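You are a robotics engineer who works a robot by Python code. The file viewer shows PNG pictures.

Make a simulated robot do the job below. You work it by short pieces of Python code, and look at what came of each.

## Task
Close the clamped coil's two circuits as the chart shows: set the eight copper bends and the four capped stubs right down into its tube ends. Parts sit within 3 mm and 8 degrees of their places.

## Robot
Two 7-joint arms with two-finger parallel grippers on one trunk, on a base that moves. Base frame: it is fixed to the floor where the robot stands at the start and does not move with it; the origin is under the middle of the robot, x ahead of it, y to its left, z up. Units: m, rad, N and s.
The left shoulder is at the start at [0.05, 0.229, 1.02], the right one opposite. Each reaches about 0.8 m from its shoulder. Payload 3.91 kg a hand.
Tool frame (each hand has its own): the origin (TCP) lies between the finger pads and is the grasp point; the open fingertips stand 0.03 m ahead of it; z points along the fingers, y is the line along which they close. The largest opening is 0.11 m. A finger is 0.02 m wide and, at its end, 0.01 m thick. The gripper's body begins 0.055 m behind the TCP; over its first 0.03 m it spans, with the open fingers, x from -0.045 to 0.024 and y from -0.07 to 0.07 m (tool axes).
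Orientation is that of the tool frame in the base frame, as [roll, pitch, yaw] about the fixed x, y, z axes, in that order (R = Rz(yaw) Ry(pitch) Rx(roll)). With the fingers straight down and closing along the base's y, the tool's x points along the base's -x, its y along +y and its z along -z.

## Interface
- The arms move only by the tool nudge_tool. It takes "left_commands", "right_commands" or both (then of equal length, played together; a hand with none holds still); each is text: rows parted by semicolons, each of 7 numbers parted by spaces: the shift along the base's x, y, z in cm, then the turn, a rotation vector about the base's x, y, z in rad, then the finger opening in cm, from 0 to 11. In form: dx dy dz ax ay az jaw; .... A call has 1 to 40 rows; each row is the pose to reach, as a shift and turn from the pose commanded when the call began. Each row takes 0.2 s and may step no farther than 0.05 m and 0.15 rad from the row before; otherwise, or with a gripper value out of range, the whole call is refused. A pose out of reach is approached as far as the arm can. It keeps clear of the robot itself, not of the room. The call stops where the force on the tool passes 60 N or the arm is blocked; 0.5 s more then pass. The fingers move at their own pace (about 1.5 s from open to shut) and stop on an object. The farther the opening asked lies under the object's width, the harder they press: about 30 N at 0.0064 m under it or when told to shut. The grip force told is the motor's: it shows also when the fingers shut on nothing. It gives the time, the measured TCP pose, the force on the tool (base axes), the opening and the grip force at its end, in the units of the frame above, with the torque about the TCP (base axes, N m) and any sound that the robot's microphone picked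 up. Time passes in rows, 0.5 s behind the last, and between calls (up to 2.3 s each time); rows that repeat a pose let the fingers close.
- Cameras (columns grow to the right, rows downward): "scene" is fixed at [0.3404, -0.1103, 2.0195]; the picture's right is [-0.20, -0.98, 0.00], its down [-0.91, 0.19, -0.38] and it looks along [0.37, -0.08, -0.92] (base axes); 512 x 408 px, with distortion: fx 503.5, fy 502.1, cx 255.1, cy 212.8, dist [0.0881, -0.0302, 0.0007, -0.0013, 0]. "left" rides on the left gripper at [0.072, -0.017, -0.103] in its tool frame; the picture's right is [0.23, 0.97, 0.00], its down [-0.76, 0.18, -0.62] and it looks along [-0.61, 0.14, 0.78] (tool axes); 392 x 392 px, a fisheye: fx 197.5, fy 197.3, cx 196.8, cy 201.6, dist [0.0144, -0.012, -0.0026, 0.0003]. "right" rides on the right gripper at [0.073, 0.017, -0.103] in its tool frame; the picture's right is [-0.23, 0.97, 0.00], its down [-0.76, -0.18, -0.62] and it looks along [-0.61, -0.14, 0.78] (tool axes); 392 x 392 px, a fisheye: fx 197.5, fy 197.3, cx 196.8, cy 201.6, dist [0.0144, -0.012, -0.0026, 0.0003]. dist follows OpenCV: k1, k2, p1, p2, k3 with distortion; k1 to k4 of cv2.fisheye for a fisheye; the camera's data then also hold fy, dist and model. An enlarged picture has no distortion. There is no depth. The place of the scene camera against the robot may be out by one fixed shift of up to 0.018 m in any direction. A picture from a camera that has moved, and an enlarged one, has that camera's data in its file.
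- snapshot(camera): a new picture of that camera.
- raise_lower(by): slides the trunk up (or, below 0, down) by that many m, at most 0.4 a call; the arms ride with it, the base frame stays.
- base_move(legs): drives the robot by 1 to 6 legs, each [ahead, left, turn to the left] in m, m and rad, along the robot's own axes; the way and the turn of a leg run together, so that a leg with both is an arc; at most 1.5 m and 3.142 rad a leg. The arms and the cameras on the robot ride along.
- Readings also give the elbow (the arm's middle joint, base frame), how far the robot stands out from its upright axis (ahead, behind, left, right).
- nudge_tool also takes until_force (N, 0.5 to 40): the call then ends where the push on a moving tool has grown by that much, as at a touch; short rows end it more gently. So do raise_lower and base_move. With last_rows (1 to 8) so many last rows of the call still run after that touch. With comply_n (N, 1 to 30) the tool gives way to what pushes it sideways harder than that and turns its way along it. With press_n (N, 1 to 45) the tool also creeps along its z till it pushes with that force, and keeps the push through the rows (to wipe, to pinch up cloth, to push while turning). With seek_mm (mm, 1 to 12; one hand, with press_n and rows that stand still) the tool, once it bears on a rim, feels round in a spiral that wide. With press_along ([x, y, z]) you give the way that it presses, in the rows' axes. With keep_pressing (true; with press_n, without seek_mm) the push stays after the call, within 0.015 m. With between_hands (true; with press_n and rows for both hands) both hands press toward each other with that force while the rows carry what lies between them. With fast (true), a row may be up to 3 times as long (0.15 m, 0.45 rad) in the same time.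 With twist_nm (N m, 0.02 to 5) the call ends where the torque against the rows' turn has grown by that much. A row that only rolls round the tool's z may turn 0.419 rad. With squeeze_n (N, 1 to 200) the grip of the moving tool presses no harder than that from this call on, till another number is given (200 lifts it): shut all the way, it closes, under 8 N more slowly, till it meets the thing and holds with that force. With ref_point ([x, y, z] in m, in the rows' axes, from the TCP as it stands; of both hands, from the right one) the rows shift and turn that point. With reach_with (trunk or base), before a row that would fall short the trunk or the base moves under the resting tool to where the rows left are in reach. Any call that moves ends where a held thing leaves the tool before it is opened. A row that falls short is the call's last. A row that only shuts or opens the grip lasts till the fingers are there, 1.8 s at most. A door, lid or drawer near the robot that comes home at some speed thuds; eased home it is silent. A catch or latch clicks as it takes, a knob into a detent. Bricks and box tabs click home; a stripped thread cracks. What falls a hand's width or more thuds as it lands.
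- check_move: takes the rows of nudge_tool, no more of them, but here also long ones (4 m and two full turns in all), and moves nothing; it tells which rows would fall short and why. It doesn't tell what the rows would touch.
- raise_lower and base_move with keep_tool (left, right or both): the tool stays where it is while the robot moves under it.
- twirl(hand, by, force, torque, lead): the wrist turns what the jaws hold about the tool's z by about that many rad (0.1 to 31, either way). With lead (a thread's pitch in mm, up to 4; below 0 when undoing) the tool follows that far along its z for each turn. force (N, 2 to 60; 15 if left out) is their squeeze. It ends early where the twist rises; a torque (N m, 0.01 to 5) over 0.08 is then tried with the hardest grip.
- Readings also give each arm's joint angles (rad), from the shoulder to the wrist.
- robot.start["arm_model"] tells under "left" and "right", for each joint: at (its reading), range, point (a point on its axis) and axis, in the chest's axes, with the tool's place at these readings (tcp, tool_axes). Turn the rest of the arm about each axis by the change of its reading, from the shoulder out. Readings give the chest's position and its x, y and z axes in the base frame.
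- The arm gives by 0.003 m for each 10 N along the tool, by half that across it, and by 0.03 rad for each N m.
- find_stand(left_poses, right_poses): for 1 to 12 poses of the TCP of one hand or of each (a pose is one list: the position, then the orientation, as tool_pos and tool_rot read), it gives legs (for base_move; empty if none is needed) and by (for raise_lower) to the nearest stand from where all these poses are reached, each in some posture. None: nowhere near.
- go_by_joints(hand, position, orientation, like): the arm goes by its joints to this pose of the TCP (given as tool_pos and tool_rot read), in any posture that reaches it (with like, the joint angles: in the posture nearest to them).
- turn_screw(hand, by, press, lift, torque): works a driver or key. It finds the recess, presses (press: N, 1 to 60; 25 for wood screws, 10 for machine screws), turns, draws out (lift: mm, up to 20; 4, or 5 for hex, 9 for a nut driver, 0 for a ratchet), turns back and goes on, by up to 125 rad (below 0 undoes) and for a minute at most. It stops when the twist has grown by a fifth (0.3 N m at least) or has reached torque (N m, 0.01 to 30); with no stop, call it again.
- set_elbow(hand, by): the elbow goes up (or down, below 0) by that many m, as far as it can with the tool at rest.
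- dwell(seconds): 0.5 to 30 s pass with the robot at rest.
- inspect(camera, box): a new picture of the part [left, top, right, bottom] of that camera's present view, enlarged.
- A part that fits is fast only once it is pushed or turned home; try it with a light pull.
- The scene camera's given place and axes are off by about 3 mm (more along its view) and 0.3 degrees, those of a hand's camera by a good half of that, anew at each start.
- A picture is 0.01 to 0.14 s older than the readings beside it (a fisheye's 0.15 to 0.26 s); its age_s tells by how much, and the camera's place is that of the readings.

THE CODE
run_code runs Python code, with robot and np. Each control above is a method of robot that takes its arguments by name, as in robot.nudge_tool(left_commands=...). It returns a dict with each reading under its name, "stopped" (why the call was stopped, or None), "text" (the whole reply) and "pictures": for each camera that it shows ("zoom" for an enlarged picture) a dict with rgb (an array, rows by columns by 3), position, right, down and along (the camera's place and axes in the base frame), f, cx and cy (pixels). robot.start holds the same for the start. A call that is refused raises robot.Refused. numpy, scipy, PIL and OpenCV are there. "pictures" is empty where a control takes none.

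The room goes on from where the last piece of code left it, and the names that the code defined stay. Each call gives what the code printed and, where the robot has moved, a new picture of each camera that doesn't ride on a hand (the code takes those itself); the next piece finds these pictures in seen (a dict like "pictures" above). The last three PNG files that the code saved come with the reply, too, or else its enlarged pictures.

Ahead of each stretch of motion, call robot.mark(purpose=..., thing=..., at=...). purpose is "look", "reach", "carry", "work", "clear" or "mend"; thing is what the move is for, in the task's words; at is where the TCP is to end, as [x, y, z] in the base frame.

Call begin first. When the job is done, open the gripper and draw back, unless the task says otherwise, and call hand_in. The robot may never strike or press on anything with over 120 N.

Request:
begin()

```text
The code runs in /workdir/runs/start0.
clock: 0.0
left_tool_pos: [0.3495, 0.0472, 1.2055]
left_tool_rot: [-3.141, -0.001, 3.141]
left_ft_force: [-0.2, -0.5, 0.4]
left_torque: [-0.01, -0.01, 0.0]
left_gripper_width: 0.1101
left_gripper_force: 0.1
left_joint angles: [2.449, 0.269, -1.539, 1.283, -0.773, 2.011, -1.925]
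left_elbow: [0.2432, 0.2925, 1.2526]
right_tool_pos: [0.2899, -0.2994, 1.1616]
right_tool_rot: [3.141, 0.0, 3.139]
right_ft_force: [-0.3, 0.6, -0.5]
right_torque: [0.03, 0.04, -0.01]
right_gripper_width: 0.11
right_gripper_force: 0.0
right_joint angles: [-0.017, 2.26, 0.74, 1.782, -0.674, 1.941, -2.468]
right_elbow: [0.0684, -0.4575, 1.2275]
trunk travel left (down, up): [-0.24, 0.263]
robot x, y, heading: [-0.0037, -0.0005, -0.001]
stands out: [0.394, 0.295, 0.354, 0.534]
chest position: [-0.0001, -0.0004, 1.0201]
chest axes: [[1.0, 0.0, 0.0], [0.0, 1.0, 0.0], [0.0, 0.0, 1.0]]
at 0 s; pictures: scene
```

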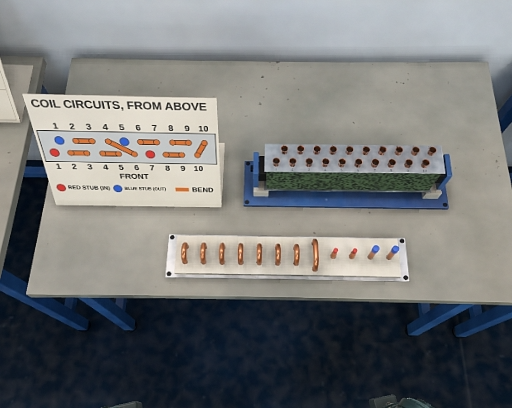

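```python
from PIL import Image
import json
print(robot.start.keys())
print(robot.start['arm_model'])
p=robot.start['pictures']['scene']
print({k:v for k,v in p.items() if k!='rgb'})
Z={}
for n,b in dict(chart=[20,85,230,215],coil=[235,125,465,220],tray=[155,220,420,295]).items():
    r=robot.inspect(camera='scene',box=b)
    z=r['pictures']['zoom']; Z[n]=z
    print(n,z['rgb'].shape,{k:v for k,v in z.items() if k!='rgb'})
    Image.fromarray(z['rgb']).save(n+'.png')
print(r['text'])
```

```text
dict_keys(['stopped', 'text', 'clock', 'left_tool_pos', 'left_tool_rot', 'left_ft_force', 'left_torque', 'left_gripper_width', 'left_gripper_force', 'left_joint angles', 'left_elbow', 'right_tool_pos', 'right_tool_rot', 'right_ft_force', 'right_torque', 'right_gripper_width', 'right_gripper_force', 'right_joint angles', 'right_elbow', 'trunk travel left (down, up)', 'robot x, y, heading', 'stands out', 'chest position', 'chest axes', 'pictures', 'arm_model'])
{'left': {'at': [2.44852, 0.26878, -1.53973, 1.28282, -0.77353, 2.00992, -1.92527], 'range': [[-1.15192, 2.96706], [-0.40143, 2.56563], [-2.56563, 2.56563], [0.03491, 2.51327], [-2.86234, 2.86234], [-2.00713, 2.00713], [-3.00197, 3.00197]], 'point': [[0.05, 0.1646, 0.0], [0.05, 0.229, 0.0], [0.1073, 0.2537, 0.069], [0.2439, 0.2921, 0.2344], [0.2851, 0.2212, 0.2882], [0.3492, 0.0481, 0.375], [0.3492, 0.048, 0.32]], 'axis': [[0.0, -1.0, 0.0], [-0.7693, 0.0, 0.6389], [-0.616, -0.2656, -0.7417], [0.7742, -0.03, -0.6322], [-0.3146, 0.8485, -0.4255], [0.9376, 0.3476, -0.0001], [-0.0001, 0.0004, 1.0]], 'slides': [False, False, False, False, False, False, False], 'tcp': [0.3492, 0.048, 0.185], 'tool_axes': [[-1.0, -0.0006, -0.0001], [-0.0006, 1.0, -0.0004], [0.0001, -0.0004, -1.0]]}, 'right': {'at': [-0.01728, 2.2609, 0.73932, 1.78146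, -0.6737, 1.94116, -2.46772], 'range': [[-1.15192, 2.96706], [-0.40143, 2.56563], [-2.56563, 2.56563], [0.03491, 2.51327], [-2.86234, 2.86234], [-2.00713, 2.00713], [-3.00197, 3.00197]], 'point': [[0.05, -0.1646, 0.0], [0.05, -0.229, 0.0], [0.051, -0.3007, 0.0592], [0.0683, -0.4595, 0.2075], [0.1417, -0.417, 0.2568], [0.2904, -0.2986, 0.3308], [0.2904, -0.2985, 0.2758]], 'axis': [[0.0, -1.0, 0.0], [-0.9999, 0.0, 0.0172], [0.0109, -0.7712, 0.6365], [-0.6639, 0.4704, 0.5813], [0.7289, 0.5807, 0.3626], [-0.6231, 0.7822, -0.0001], [0.0007, 0.0004, -1.0]], 'slides': [False, False, False, False, False, False, False], 'tcp': [0.2905, -0.2985, 0.1408], 'tool_axes': [[-1.0, 0.0012, -0.0007], [0.0012, 1.0, 0.0004], [0.0007, 0.0004, -1.0]]}}
{'position': array([ 0.3404, -0.1103,  2.0195]), 'right': array([-0.2012, -0.9796,  0.    ]), 'down': array([-0.9054,  0.1859, -0.3817]), 'along': array([ 0.3739, -0.0768, -0.9243]), 'f': 503.5, 'cx': 255.1, 'cy': 212.8, 'fy': 502.1, 'dist': array([ 0.0881, -0.0302,  0.0007, -0.0013,  0.    ]), 'model': 'radial', 'age_s': 0.08}
chart (410, 512, 3) {'position': array([ 0.3404, -0.1103,  2.0195]), 'right': array([-0.2012, -0.9796,  0.    ]), 'down': array([-0.9054,  0.1859, -0.3817]), 'along': array([ 0.3739, -0.0768, -0.9243]), 'f': 1252.6, 'cx': 573.9, 'cy': 360.5, 'age_s': 0.08}
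coil (410, 512, 3) {'position': array([ 0.3404, -0.1103,  2.0195]), 'right': array([-0.2012, -0.9796,  0.    ]), 'down': array([-0.9054,  0.1859, -0.3817]), 'along': array([ 0.3739, -0.0768, -0.9243]), 'f': 1133.8, 'cx': 45.1, 'cy': 295.5, 'age_s': 0.08}
tray (410, 512, 3) {'position': array([ 0.3404, -0.1103,  2.0195]), 'right': array([-0.2012, -0.9796,  0.    ]), 'down': array([-0.9054,  0.1859, -0.3817]), 'along': array([ 0.3739, -0.0768, -0.9243]), 'f': 979.2, 'cx': 193.7, 'cy': 117.8, 'age_s': 0.08}
1.94 times; it has an f, cx and cy of its own
at 0 s; pictures: chart.png, coil.png, tray.png
```

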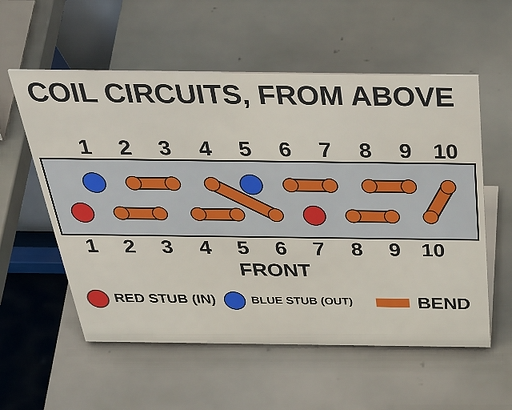

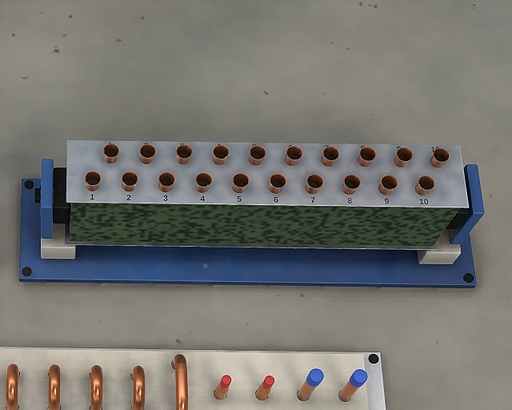

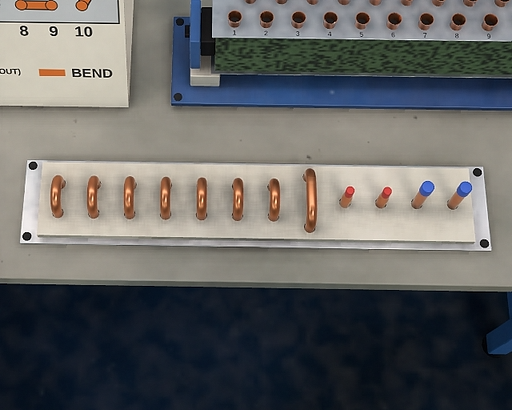

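```python
def zoom(cam,b,name=None,scale=2):
    r=robot.inspect(camera=cam,box=b)
    z=r['pictures']['zoom']
    if name:
        Z[name]=z
        im=Image.fromarray(z['rgb']); im=im.resize((im.width*scale,im.height*scale),Image.BICUBIC); im.save(name+'.png')
    return z
z=zoom('scene',[262,122,357,198],'coilL')
z=zoom('scene',[355,122,450,198],'coilR')
z=zoom('scene',[80,110,175,186],'chartM')
```

```text
at 0 s; pictures: coilL.png, coilR.png, chartM.png
```

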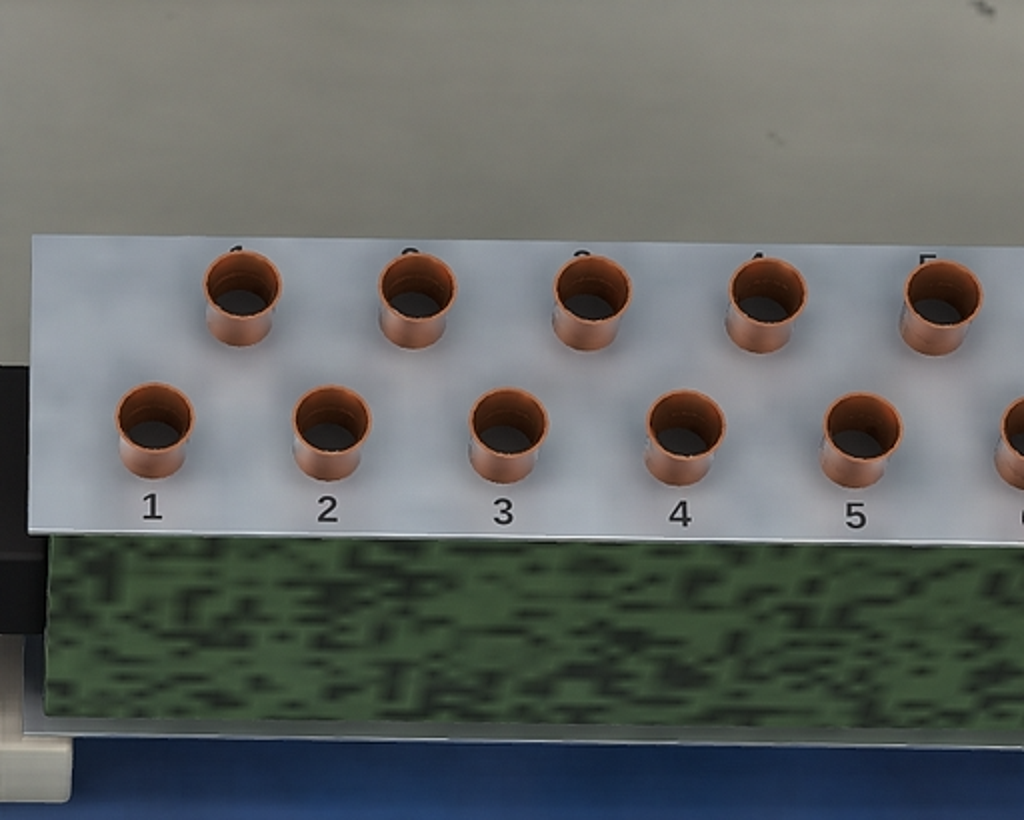

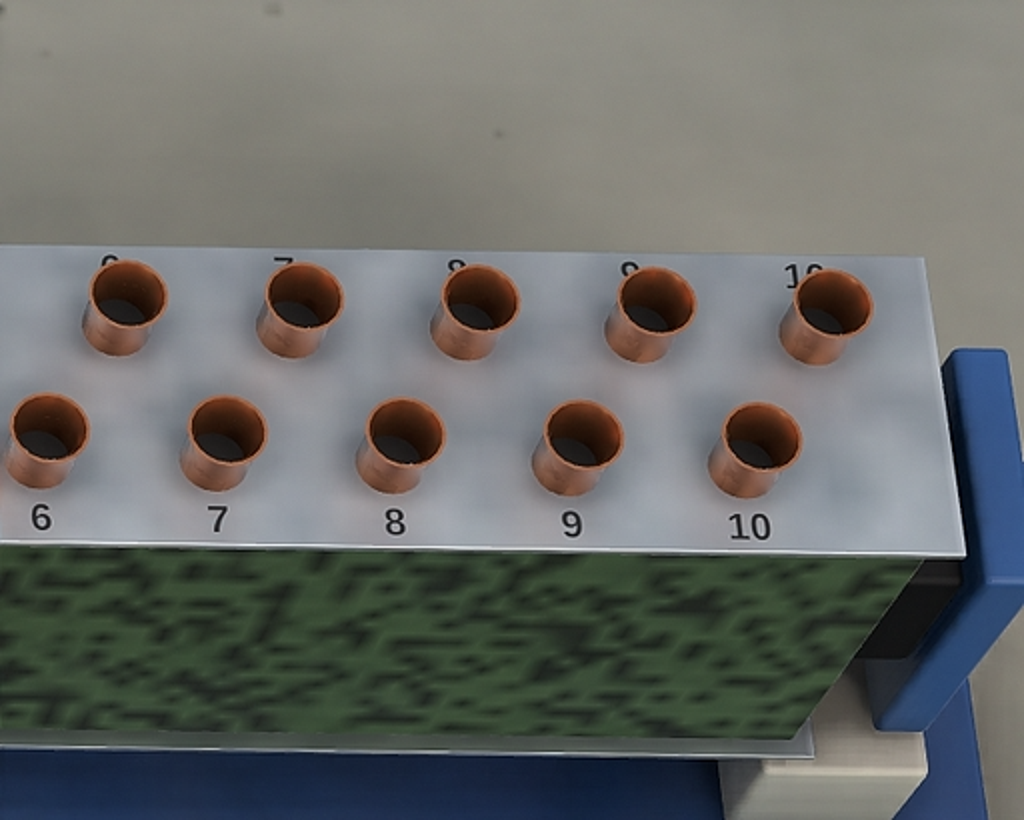

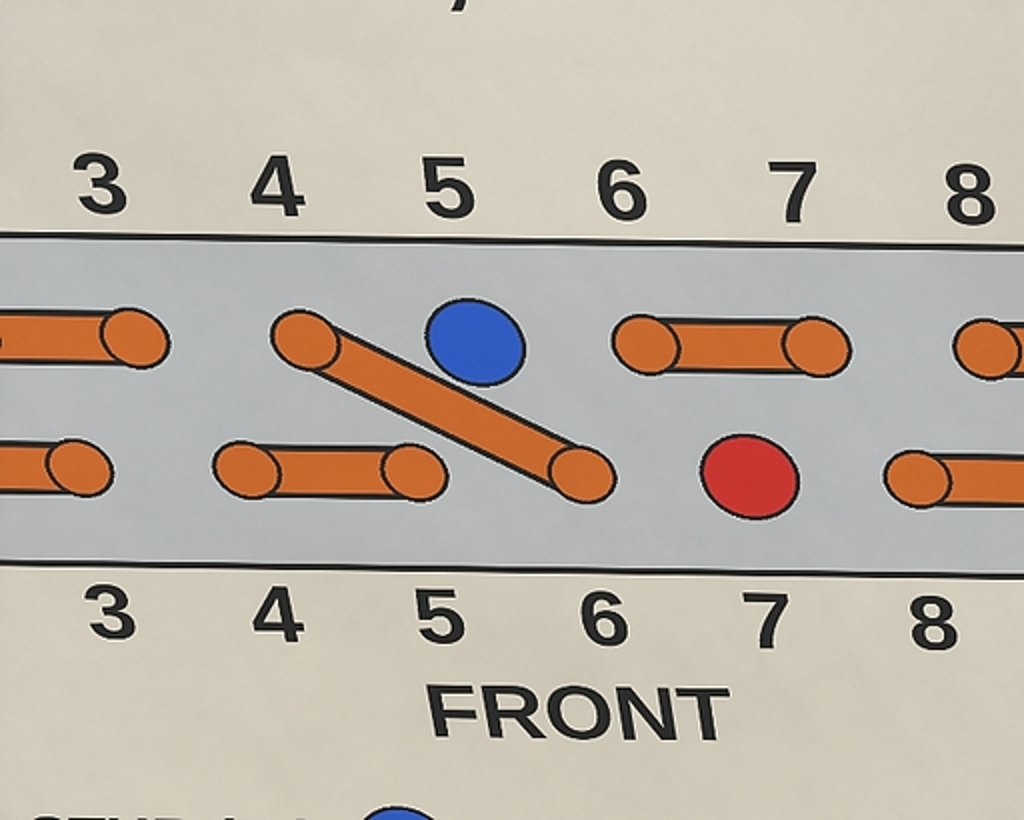

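```python
z=zoom('scene',[160,220,250,292],'trayL')
z=zoom('scene',[245,220,335,292],'trayM')
z=zoom('scene',[325,220,415,292],'trayR')
```

```text
at 0 s; pictures: trayL.png, trayM.png, trayR.png
```

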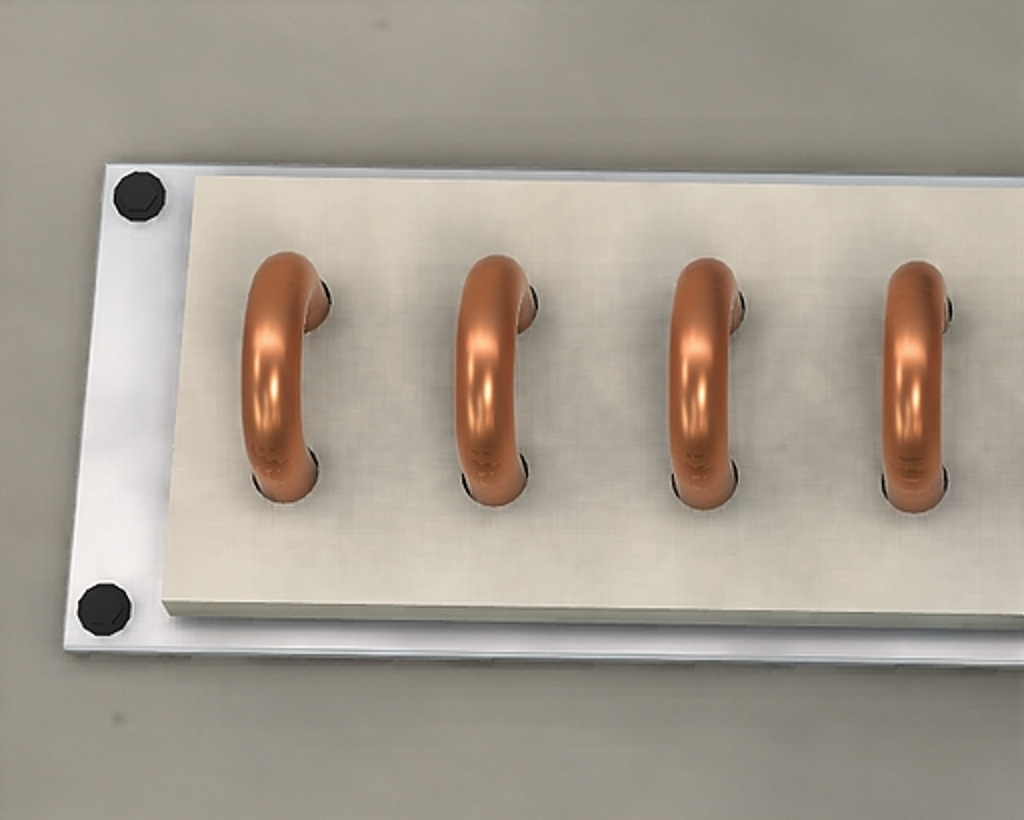

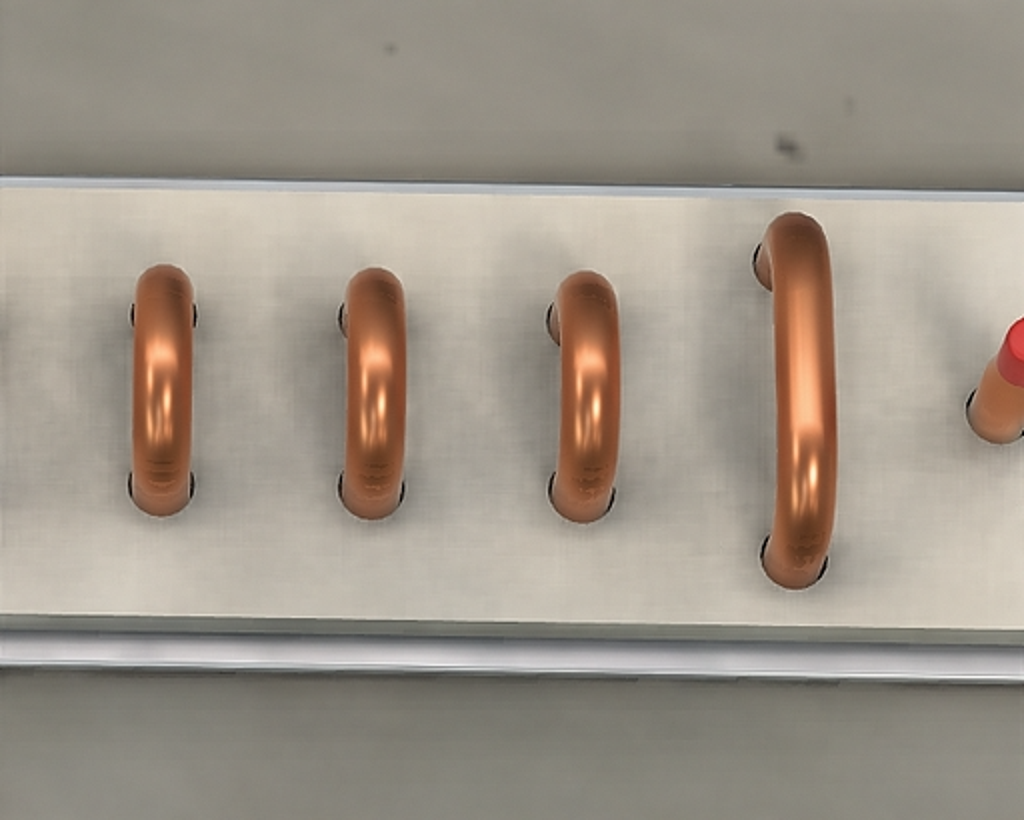

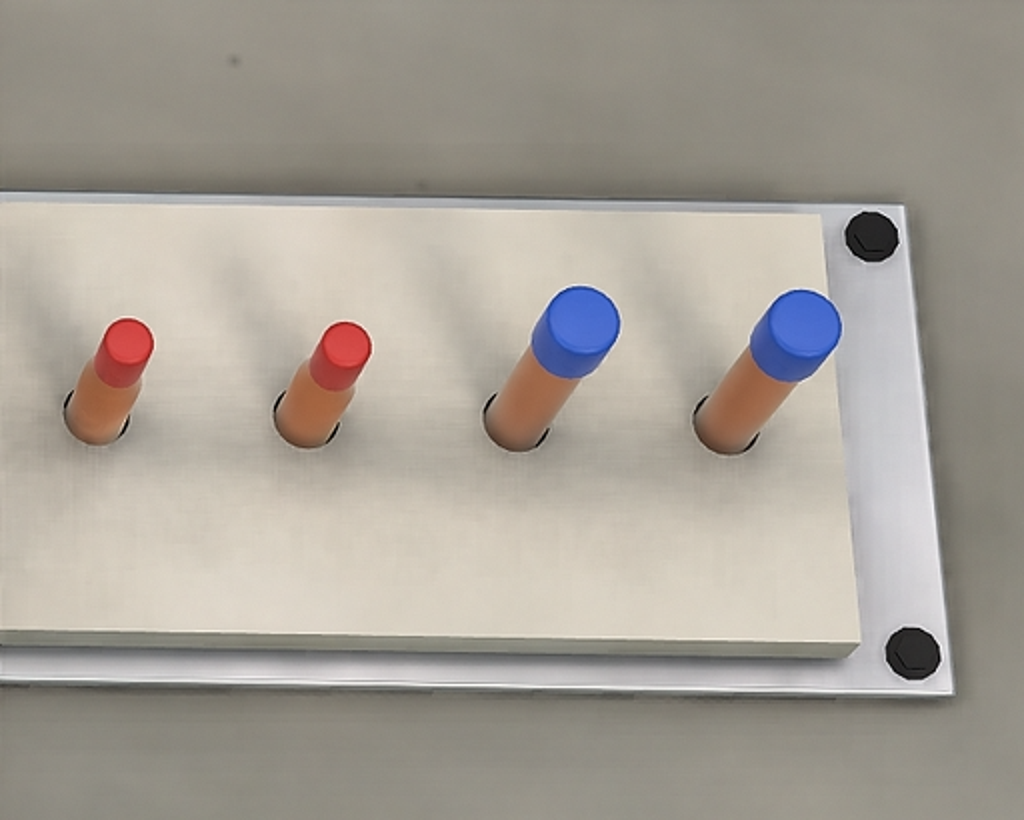

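```python
S0={}
for c in ['left','right']:
    r=robot.snapshot(camera=c); p=r['pictures'][c]; S0[c]=p
    print({k:v for k,v in p.items() if k!='rgb'})
    Image.fromarray(p['rgb']).resize((980,980),Image.BICUBIC).save(c+'.png')
print(r['text'])
```

```text
{'position': array([0.2783, 0.0319, 1.3081]), 'right': array([-2.277e-01,  9.737e-01, -3.000e-04]), 'down': array([0.7613, 0.1782, 0.6235]), 'along': array([ 0.6072,  0.1418, -0.7819]), 'f': 197.5, 'cx': 196.8, 'cy': 201.6, 'fy': 197.3, 'dist': array([ 0.0144, -0.012 , -0.0026,  0.0003]), 'model': 'fisheye', 'age_s': 0.207}
{'position': array([ 0.2184, -0.2826,  1.2643]), 'right': array([2.276e-01, 9.738e-01, 8.000e-04]), 'down': array([ 0.7604, -0.1783,  0.6245]), 'along': array([ 0.6083, -0.1415, -0.781 ]), 'f': 197.5, 'cx': 196.8, 'cy': 201.6, 'fy': 197.3, 'dist': array([ 0.0144, -0.012 , -0.0026,  0.0003]), 'model': 'fisheye', 'age_s': 0.228}
taken
at 0 s; pictures: left.png, right.png
```

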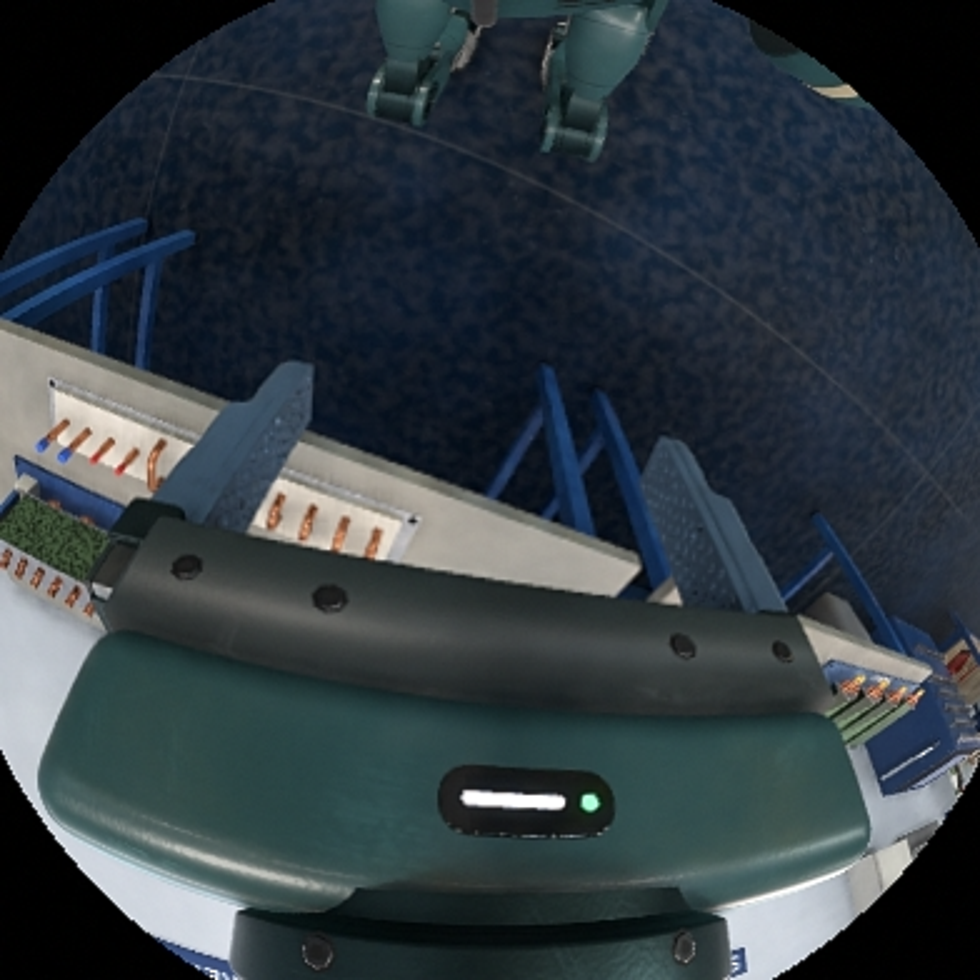

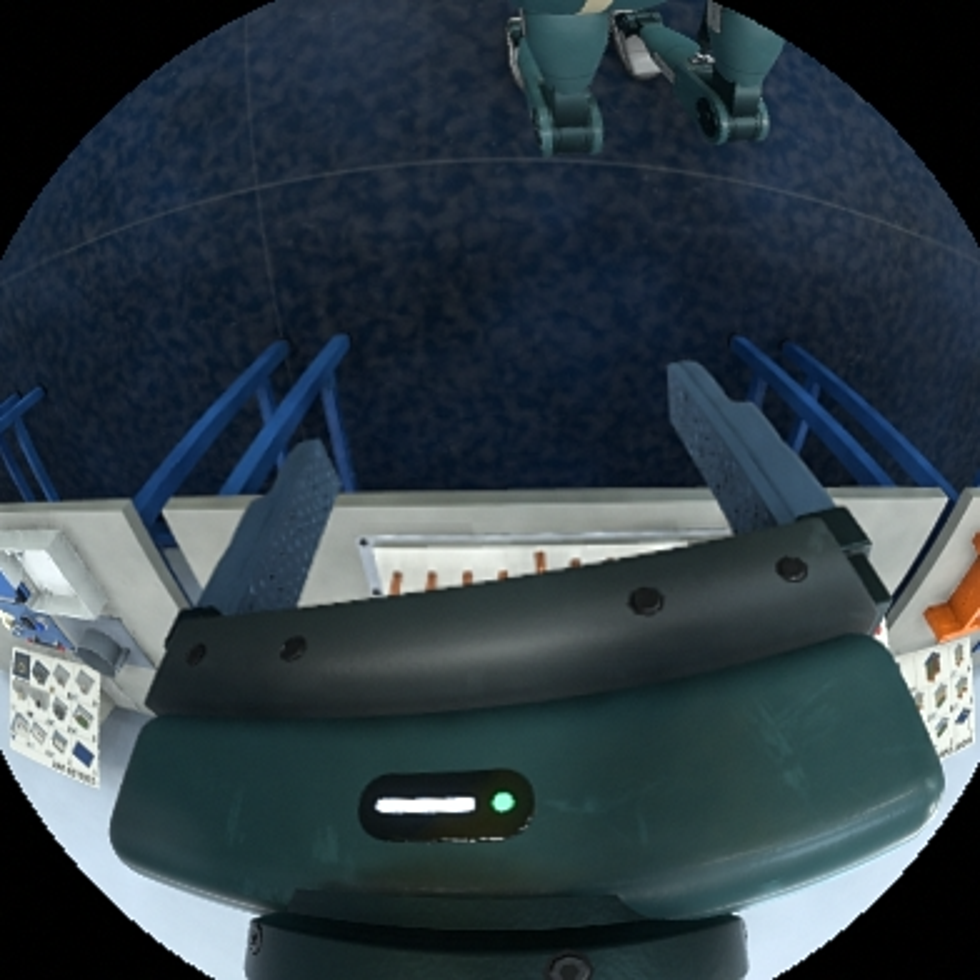

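```python
import cv2
from scipy.spatial.transform import Rotation as Rot
from scipy.optimize import least_squares
def camR(p):
    M=np.stack([p['right'],p['down'],p['along']],1).astype(float)
    U,_,Vt=np.linalg.svd(M); return U@Vt
def Kmat(p): return np.array([[p['f'],0,p['cx']],[0,p.get('fy',p['f']),p['cy']],[0,0,1.]])
def ray(p,uv):
    uv=np.array(uv,float).reshape(-1,1,2); m=p.get('model')
    if m=='fisheye': n=cv2.fisheye.undistortPoints(uv,Kmat(p),np.array(p['dist'],float))
    elif m=='radial': n=cv2.undistortPoints(uv,Kmat(p),np.array(p['dist'],float))
    else: n=(uv-[p['cx'],p['cy']])/p['f']
    n=n.reshape(-1,2); d=np.c_[n,np.ones(len(n))]@camR(p).T
    d/=np.linalg.norm(d,axis=1)[:,None]
    return d[0] if len(d)==1 else d
def proj(p,X):
    X=np.array(X,float).reshape(-1,3); c=(X-p['position'])@camR(p); m=p.get('model')
    if m=='fisheye': uv=cv2.fisheye.projectPoints(c.reshape(-1,1,3),np.zeros(3),np.zeros(3),Kmat(p),np.array(p['dist'],float))[0]
    elif m=='radial': uv=cv2.projectPoints(c,np.zeros(3),np.zeros(3),Kmat(p),np.array(p['dist'],float))[0]
    else: uv=c[:,:2]/c[:,2:]*p['f']+[p['cx'],p['cy']]
    return uv.reshape(-1,2)
def onz(p,uv,z):
    d=ray(p,uv); o=np.array(p['position'])
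    if d.ndim==1: return o+d*(z-o[2])/d[2]
    return o+d*((z-o[2])/d[:,2])[:,None]
def tri(obs):
    A=np.zeros((3,3));b=np.zeros(3);L=[]
    for p,uv in obs:
        d=ray(p,uv);M=np.eye(3)-np.outer(d,d);A+=M;b+=M@p['position'];L.append((M,p['position']))
    X=np.linalg.solve(A,b); return X,[round(float(np.linalg.norm(M@(X-o))),4) for M,o in L]
np.set_printoptions(precision=4,suppress=True,linewidth=160)
z=zoom('left',[0,140,80,250],'l0a'); print({k:v for k,v in z.items() if k!='rgb'},z['rgb'].shape)
z=zoom('left',[100,170,175,245],'l0b')
z=zoom('right',[135,185,235,265],'r0a')
```

```text
{'position': array([0.2783, 0.0319, 1.3081]), 'right': array([-0.2277,  0.9737, -0.0003]), 'down': array([0.7613, 0.1782, 0.6235]), 'along': array([ 0.6072,  0.1418, -0.7819]), 'f': 400.8, 'cx': 659.9, 'cy': 219.9, 'age_s': 0.207} (392, 392, 3)
at 0 s; pictures: l0a.png, l0b.png, r0a.png
```

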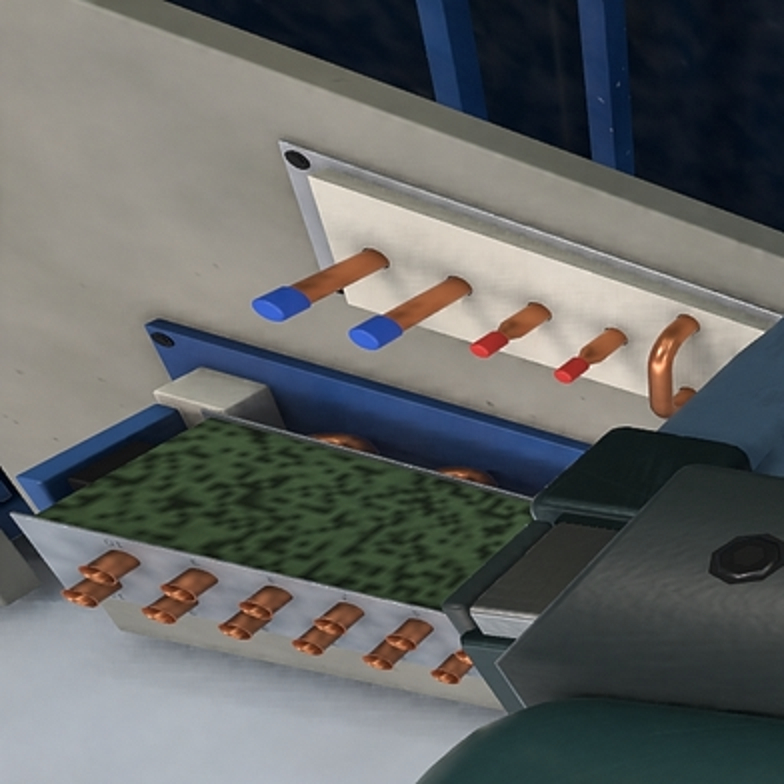

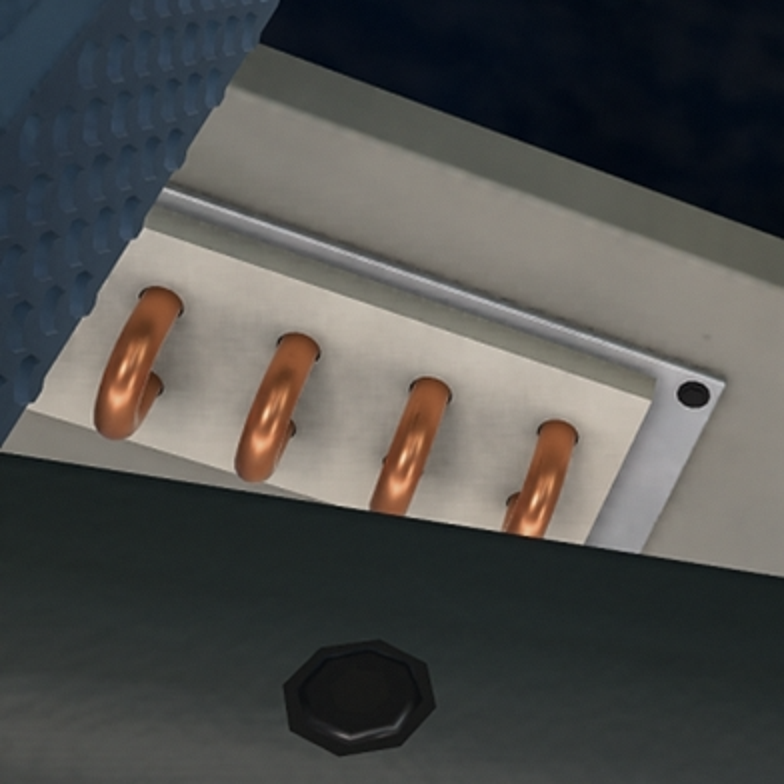

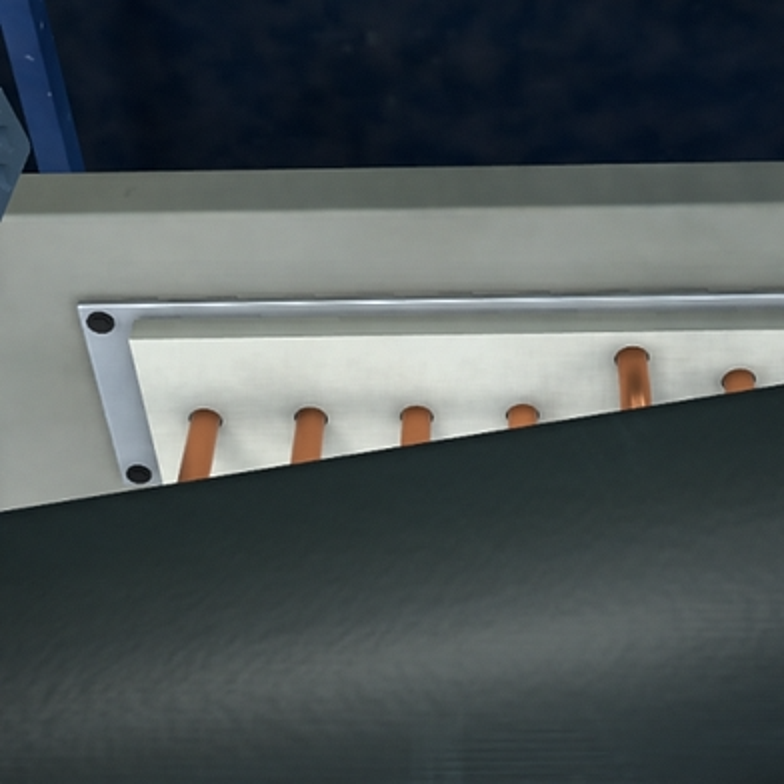

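```python
def o(n,x,y,s=2): return (Z[n],((x+.5)/s-.5,(y+.5)/s-.5))
P={
'boltFR':[o('trayR',913,653),o('l0a',297,159),o('r0a',100,322)],
'plateFR':[o('trayR',955,692),o('l0a',279,142),o('r0a',78,304)],
'blockFR':[o('trayR',861,642),o('l0a',308,176),o('r0a',129,339)],
'boltBR':[o('trayR',872,236),o('r0a',138,474)],
'h12':[o('trayR',726,422),o('l0a',373,259),o('r0a',205,419)],
'h11':[o('trayR',516,419),o('l0a',456,287),o('r0a',311,418)],
'h10':[o('trayR',306,416),o('l0a',537,313),o('r0a',417,416)],
'h9':[o('trayR',96,413),o('l0a',613,338),o('r0a',523,415)],
'h8f':[o('trayM',794,558),o('l0a',686,324),o('r0a',632,357)],
'boltFL':[o('trayL',104,609),o('l0b',693,394)],
'h1f':[o('trayL',286,471),o('l0b',558,436)],
'h4f':[o('trayL',915,481),o('l0b',161,303)],
'blue2':[o('trayR',805,321),o('l0a',268,309)],
'blue1':[o('trayR',584,318),o('l0a',365,338)],
'red2':[o('trayR',347,344),o('l0a',482,350)],
'red1':[o('trayR',129,341),o('l0a',565,376)],
'coilFR':[o('coilR',965,553),o('l0a',11,514)],
'F10':[o('coilR',762,436),o('l0a',95,575)],
'B10':[o('coilR',833,302),o('l0a',78,599)],
'F7':[o('coilR',228,429),o('l0a',328,625)],
}
for k,v in P.items():
    print(k,*tri(v), '| hands' ,tri(v[1:]) if len(v)>2 else '')
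```

```text
boltFR [ 0.5842 -0.5324  0.8239] [0.0003, 0.0007, 0.0007] | hands (array([ 0.5845, -0.5324,  0.8237]), [0.0007, 0.0007])
plateFR [ 0.575  -0.5388  0.8222] [0.0008, 0.0006, 0.0003] | hands (array([ 0.5756, -0.5389,  0.8217]), [0.0001, 0.0001])
blockFR [ 0.5867 -0.5182  0.8352] [0.0006, 0.0005, 0.0005] | hands (array([ 0.5876, -0.5188,  0.8344]), [0.0003, 0.0003])
boltBR [ 0.6761 -0.5524  0.8251] [0.0004, 0.0004] | hands 
h12 [ 0.6385 -0.5047  0.836 ] [0.0002, 0.0002, 0.0003] | hands (array([ 0.6379, -0.5042,  0.8366]), [0.0002, 0.0002])
h11 [ 0.6479 -0.4604  0.8368] [0.0003, 0.0005, 0.0006] | hands (array([ 0.6471, -0.4599,  0.8375]), [0.0005, 0.0005])
h10 [ 0.6578 -0.4164  0.8362] [0.0004, 0.0006, 0.0007] | hands (array([ 0.6568, -0.4159,  0.837 ]), [0.0006, 0.0006])
h9 [ 0.6672 -0.3723  0.8366] [0.0006, 0.0008, 0.0008] | hands (array([ 0.6658, -0.3718,  0.8377]), [0.0006, 0.0006])
h8f [ 0.6444 -0.3214  0.836 ] [0.0008, 0.0009, 0.0008] | hands (array([ 0.6431, -0.3212,  0.8371]), [0.0006, 0.0006])
boltFL [0.7098 0.0277 0.8195] [0.0012, 0.0012] | hands 
h1f [ 0.7284 -0.0161  0.8325] [0.0009, 0.0009] | hands 
h4f [ 0.6984 -0.1486  0.8333] [0.0009, 0.0009] | hands 
blue2 [ 0.6395 -0.5061  0.9001] [0.0005, 0.0005] | hands 
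blue1 [ 0.6495 -0.462   0.8995] [0.0005, 0.0005] | hands 
red2 [ 0.6593 -0.4175  0.881 ] [0.0002, 0.0002] | hands 
red1 [ 0.6688 -0.3732  0.8815] [0.0004, 0.0004] | hands 
coilFR [ 0.7771 -0.6498  0.9636] [0.0004, 0.0004] | hands 
F10 [ 0.806  -0.6092  0.9786] [0.0003, 0.0003] | hands 
B10 [ 0.8345 -0.635   0.9786] [0.0001, 0.0001] | hands 
F7 [ 0.8309 -0.4976  0.9775] [0.001, 0.001] | hands
at 0 s; pictures: none, as the robot has not moved
```

```python
from scipy.ndimage import map_coordinates, gaussian_filter1d
def samp(p,X,ch=None):
    sh=X.shape[:-1]; uv=proj(p,X.reshape(-1,3)); im=p['rgb'].astype(float)
    out=np.stack([map_coordinates(im[...,c],[uv[:,1],uv[:,0]],order=1,cval=np.nan) for c in range(3)],-1)
    return out.reshape(*sh,3)
def fit_rim(p,c,z,r0=0.0055,r1=0.0090,it=3,angs=None):
    c=np.array(c[:2],float); a=np.linspace(0,2*np.pi,72,endpoint=False) if angs is None else angs
    rs=np.linspace(r0,r1,71)
    for _ in range(it):
        X=np.stack([c[0]+np.outer(np.cos(a),rs),c[1]+np.outer(np.sin(a),rs),np.full((len(a),len(rs)),z)],-1)
        I=samp(p,X)[...,0]; g=gaussian_filter1d(np.nan_to_num(I),2,axis=1,order=1)
        k=g.argmax(1); pts=X[np.arange(len(a)),k,:2]
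        s=least_squares(lambda q:np.linalg.norm(pts-q[:2],axis=1)-q[2],[*c,0.0075],loss='cauchy',f_scale=0.0001,x_scale=1e-3)
        c=s.x[:2]
    return c,s.x[2],np.median(abs(s.fun))
pix={'F1':('coilL',155,415),'F2':('coilL',332,418),'F3':('coilL',509,421),'F4':('coilL',686,423),'F5':('coilL',863,426),
'B1':('coilL',243,284),'B2':('coilL',418,286),'B3':('coilL',593,288),'B4':('coilL',768,291),'B5':('coilL',943,293),
'F6':('coilR',50,426),'F7':('coilR',228,429),'F8':('coilR',405,431),'F9':('coilR',584,434),'F10':('coilR',762,436),
'B6':('coilR',127,293),'B7':('coilR',303,295),'B8':('coilR',480,297),'B9':('coilR',656,299),'B10':('coilR',833,302)}
T0={}
for k,v in pix.items():
    p,uv=o(*v); c,r_,e=fit_rim(p,onz(p,uv,0.978),0.978); T0[k]=c; print(k,c,round(r_,5),round(e,5))
def grid(q,k):
    i=int(k[1:])-1; b=k[0]=='B'; ex=np.array([np.cos(q[2]),np.sin(q[2])]); ey=np.array([-ex[1],ex[0]])
    return q[:2]-ey*(i*q[3]+b*q[5])+ex*b*q[4]
s=least_squares(lambda q:np.concatenate([grid(q,k)-T0[k] for k in T0]),[*T0['F1'],-.21,.038,.033,.019],x_scale=1e-3)
print(s.x*1000,np.abs(s.fun).max()); G0=s.x
# table edge
sc=robot.start['pictures']['scene']
print(onz(sc,[(27,295),(256,299),(505,302)],0.815))
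z=zoom('right',[255,135,345,225],'rf1'); z=zoom('right',[65,165,155,255],'rf2'); z=zoom('left',[45,168,80,203],'l0c')
```

```text
F1 [ 0.8809 -0.2716] 0.00779 6e-05
F2 [ 0.8726 -0.3091] 0.00779 5e-05
F3 [ 0.8643 -0.3465] 0.0078 5e-05
F4 [ 0.8561 -0.384 ] 0.00778 6e-05
F5 [ 0.8477 -0.4215] 0.00779 7e-05
B1 [ 0.9092 -0.2976] 0.00779 4e-05
B2 [ 0.9009 -0.335 ] 0.0078 6e-05
B3 [ 0.8926 -0.3725] 0.00779 7e-05
B4 [ 0.8843 -0.41  ] 0.00779 9e-05
B5 [ 0.876  -0.4475] 0.0078 5e-05
F6 [ 0.8395 -0.459 ] 0.0078 5e-05
F7 [ 0.8312 -0.4966] 0.0078 5e-05
F8 [ 0.8229 -0.5341] 0.0078 5e-05
F9 [ 0.8145 -0.5716] 0.00779 6e-05
F10 [ 0.8063 -0.6092] 0.00778 7e-05
B6 [ 0.8678 -0.485 ] 0.00781 6e-05
B7 [ 0.8595 -0.5225] 0.00781 5e-05
B8 [ 0.8512 -0.5601] 0.00781 6e-05
B9 [ 0.8429 -0.5976] 0.0078 8e-05
B10 [ 0.8346 -0.6353] 0.00782 7e-05
[ 880.9047 -271.5132 -217.4511   38.4193   33.2369   19.2772] 0.0001197770391109243
[[ 0.729   0.3639  0.815 ]
 [ 0.6064 -0.1672  0.815 ]
 [ 0.4845 -0.7441  0.815 ]]
at 0 s; pictures: rf1.png, rf2.png, l0c.png
```

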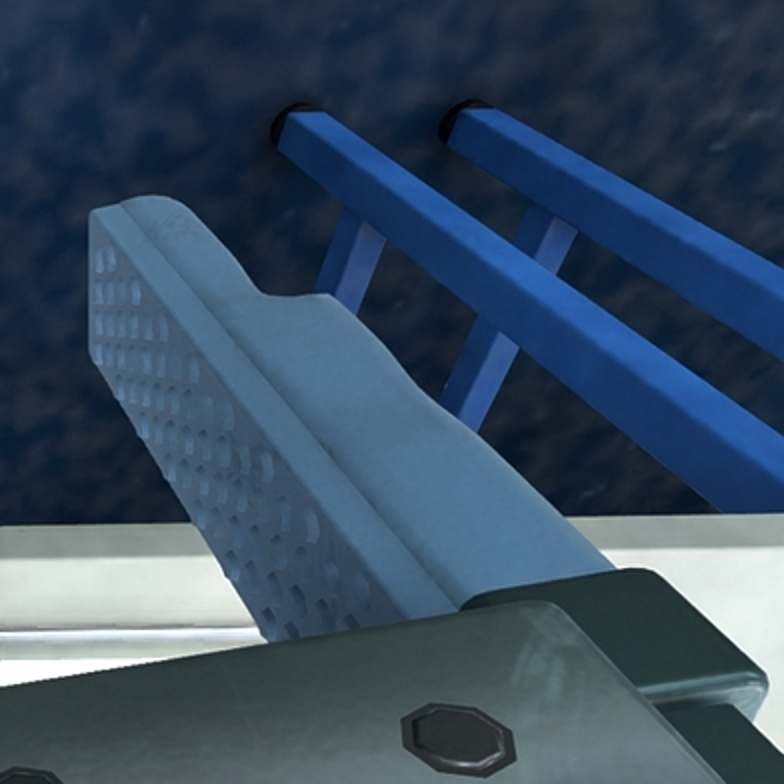

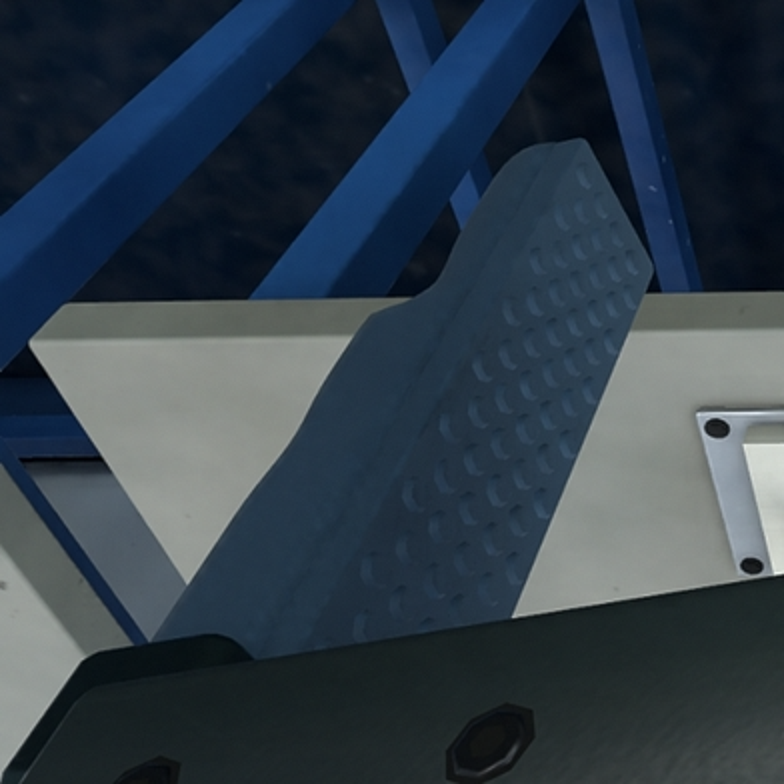

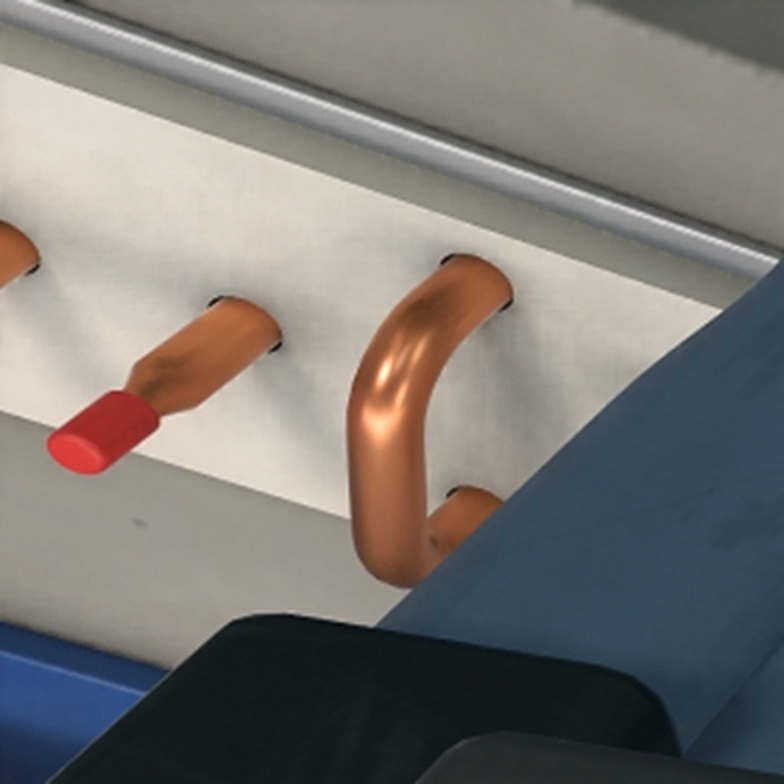

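```python
from PIL import ImageDraw
PITCH=0.0381; RT=0.00635
def bend_line(c,yaw,span,ztop,zbot,Rb=PITCH/2,n=14):
    # centre line; ztop: centre-line apex
    e=np.array([np.cos(yaw),np.sin(yaw),0]); c=np.array([c[0],c[1],0]); pts=[]
    for z in np.linspace(zbot,ztop-Rb,8): pts.append((-span/2,z))
    for a in np.linspace(0,np.pi/2,n): pts.append((-span/2+Rb-Rb*np.cos(a),ztop-Rb+Rb*np.sin(a)))
    for u in np.linspace(-span/2+Rb,0,6): pts.append((u,ztop))
    pts=pts+[(-u,z) for u,z in pts[::-1]]
    return np.array([c+e*u+[0,0,z] for u,z in pts])
def raydist(p,uv,L):
    d=ray(p,uv); V=L-p['position']; V=V-np.outer(V@d,d)
    A=V[:-1];B=V[1:]-A; t=np.clip(-(A*B).sum(1)/np.maximum((B*B).sum(1),1e-18),0,1)
    return np.linalg.norm(A+B*t[:,None],axis=1).min()
yaw=-0.214; e=np.array([np.cos(yaw),np.sin(yaw),0])
# short bend 4 in l0b
hf=onz(*o('l0b',161,303),0.836); c=hf+e*PITCH/2
for h in np.arange(0.022,0.036,0.001):
    L=bend_line(c,yaw,PITCH,0.836+h,0.836)
    hf2=onz(*o('l0c',477,283),0.836); L2=bend_line(hf2+e*0.033,yaw,0.066,0.836+h,0.836)
    print(round(h,3),[round(raydist(*o('l0b',*q),L)*1000,1) for q in [(113,439),(94,405),(104,360)]],[round(raydist(*o('l0c',*q),L2)*1000,1) for q in [(348,450),(424,450),(352,530),(405,587)]])
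# finger geometry in tool frame
Rt=Rot.from_euler('xyz',robot.start['right_tool_rot']).as_matrix(); pt=np.array(robot.start['right_tool_pos'])
def toolplane(p,uv,ax,val,Rt=Rt,pt=pt):
    d=Rt.T@ray(p,uv); oo=Rt.T@(p['position']-pt); return oo+d*(val-oo[ax])/d[ax]
for q in [(90,212),(89,357),(267,641),(415,617)]: print('f1',toolplane(*o('rf1',*q),1,0.055))
for q in [(583,138),(653,270),(513,617)]: print('f2',toolplane(*o('rf2',*q),1,-0.055))
for q in [(90,212),(120,204),(175,200),(260,293),(330,295),(470,430),(612,568)]: print('side',toolplane(*o('rf1',*q),0,0.01))
# knees
print(tri([(S0['left'],(400/2.5,122/2.5)),(S0['right'],(570/2.5,153/2.5))]),tri([(S0['left'],(573/2.5,158/2.5)),(S0['right'],(742/2.5,140/2.5))]))
```

```text
0.022 [np.float64(12.3), np.float64(9.2), np.float64(8.6)] [np.float64(10.8), np.float64(1.5), np.float64(11.3), np.float64(11.9)]
0.023 [np.float64(11.5), np.float64(8.7), np.float64(8.4)] [np.float64(10.3), np.float64(2.0), np.float64(10.7), np.float64(11.1)]
0.024 [np.float64(10.8), np.float64(8.4), np.float64(8.3)] [np.float64(9.8), np.float64(2.5), np.float64(10.1), np.float64(10.4)]
0.025 [np.float64(10.1), np.float64(8.0), np.float64(8.2)] [np.float64(9.3), np.float64(3.0), np.float64(9.5), np.float64(9.6)]
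0.026 [np.float64(9.3), np.float64(7.7), np.float64(8.0)] [np.float64(8.7), np.float64(3.5), np.float64(8.9), np.float64(8.9)]
0.027 [np.float64(8.6), np.float64(7.4), np.float64(7.9)] [np.float64(8.2), np.float64(4.0), np.float64(8.4), np.float64(8.2)]
0.028 [np.float64(7.9), np.float64(7.1), np.float64(7.8)] [np.float64(7.7), np.float64(4.5), np.float64(7.8), np.float64(7.5)]
0.029 [np.float64(7.2), np.float64(6.8), np.float64(7.7)] [np.float64(7.1), np.float64(5.1), np.float64(7.3), np.float64(6.8)]
0.03 [np.float64(6.5), np.float64(6.6), np.float64(7.5)] [np.float64(6.6), np.float64(5.6), np.float64(6.7), np.float64(6.1)]
0.031 [np.float64(5.8), np.float64(6.3), np.float64(7.4)] [np.float64(6.1), np.float64(6.1), np.float64(6.2), np.float64(5.4)]
0.032 [np.float64(5.1), np.float64(6.1), np.float64(7.3)] [np.float64(5.6), np.float64(6.6), np.float64(5.6), np.float64(4.7)]
0.033 [np.float64(4.4), np.float64(5.9), np.float64(7.2)] [np.float64(5.0), np.float64(7.1), np.float64(5.1), np.float64(4.0)]
0.034 [np.float64(3.7), np.float64(5.7), np.float64(7.1)] [np.float64(4.5), np.float64(7.6), np.float64(4.6), np.float64(3.4)]
0.035 [np.float64(3.1), np.float64(5.5), np.float64(7.0)] [np.float64(4.0), np.float64(8.1), np.float64(4.1), np.float64(2.9)]
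f1 [0.0087 0.055  0.0281]
f1 [-0.0107  0.055   0.0281]
f1 [-0.0099  0.055  -0.0256]
f1 [ 0.0101  0.055  -0.0444]
f2 [ 0.008  -0.055   0.0286]
f2 [-0.0113 -0.055   0.0286]
f2 [-0.0117 -0.055  -0.0246]
side [0.01   0.0542 0.0254]
side [0.01   0.0576 0.0258]
side [0.01   0.063  0.0239]
side [0.01   0.0629 0.0006]
side [ 0.01    0.068  -0.0022]
side [ 0.01    0.068  -0.0257]
side [ 0.01    0.068  -0.0428]
(array([ 0.2153, -0.1469,  0.3668]), [0.0017, 0.0017]) (array([0.2156, 0.1604, 0.3951]), [0.0035, 0.0035])
at 0 s; pictures: none, as the robot has not moved
```

```python
robot.mark(purpose='reach',thing='long copper bend',at=[0.676,-0.328,0.888])
r=robot.raise_lower(by=0.19); print(r['text'])
r=robot.base_move(legs=[[0.403,0.0,-0.2165]]); print(r['text'])
last=r
```

```text
clock: 2.9
left_tool_pos: [0.3489, 0.0475, 1.3953]
left_tool_rot: [-3.141, -0.001, 3.141]
left_ft_force: [-0.5, -0.1, 0.3]
left_torque: [0.0, 0.02, -0.03]
left_gripper_width: 0.1101
left_gripper_force: 0.0
left_joint angles: [2.449, 0.269, -1.539, 1.285, -0.773, 2.009, -1.925]
left_elbow: [0.2433, 0.2943, 1.4436]
right_tool_pos: [0.2899, -0.299, 1.3499]
right_tool_rot: [3.141, 0.0, 3.139]
right_ft_force: [1.1, -0.4, -0.2]
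right_torque: [0.0, -0.01, 0.0]
right_gripper_width: 0.11
right_gripper_force: 0.1
right_joint angles: [-0.016, 2.262, 0.737, 1.782, -0.674, 1.941, -2.47]
right_elbow: [0.0678, -0.4609, 1.4167]
trunk travel left (down, up): [-0.43, 0.073]
robot x, y, heading: [-0.0037, -0.0005, -0.001]
stands out: [0.394, 0.295, 0.354, 0.534]
chest position: [0.0009, 0.0008, 1.2085]
chest axes: [[1.0, 0.0, -0.0001], [0.0, 1.0, 0.0], [0.0001, 0.0, 1.0]]
clock: 5.2
left_tool_pos: [0.7526, -0.075, 1.3931]
left_tool_rot: [-3.141, -0.001, 2.92]
left_ft_force: [0.1, -0.5, 0.0]
left_torque: [0.02, 0.02, 0.0]
left_gripper_width: 0.1101
left_gripper_force: 0.0
left_joint angles: [2.449, 0.269, -1.539, 1.281, -0.773, 2.011, -1.925]
left_elbow: [0.7009, 0.1883, 1.4462]
right_tool_pos: [0.6207, -0.3987, 1.3497]
right_tool_rot: [-3.14, -0.001, 2.92]
right_ft_force: [0.8, -0.6, 0.7]
right_torque: [0.03, 0.05, -0.01]
right_gripper_width: 0.11
right_gripper_force: 0.0
right_joint angles: [-0.016, 2.262, 0.737, 1.78, -0.672, 1.941, -2.47]
right_elbow: [0.3655, -0.5099, 1.4166]
trunk travel left (down, up): [-0.429, 0.074]
robot x, y, heading: [0.4025, -0.0452, -0.217]
stands out: [0.396, 0.295, 0.354, 0.533]
chest position: [0.4015, -0.0449, 1.2084]
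chest axes: [[0.9757, -0.2191, -0.0016], [0.2191, 0.9757, -0.0002], [0.0016, -0.0002, 1.0]]
at 5 s; pictures: scene
```

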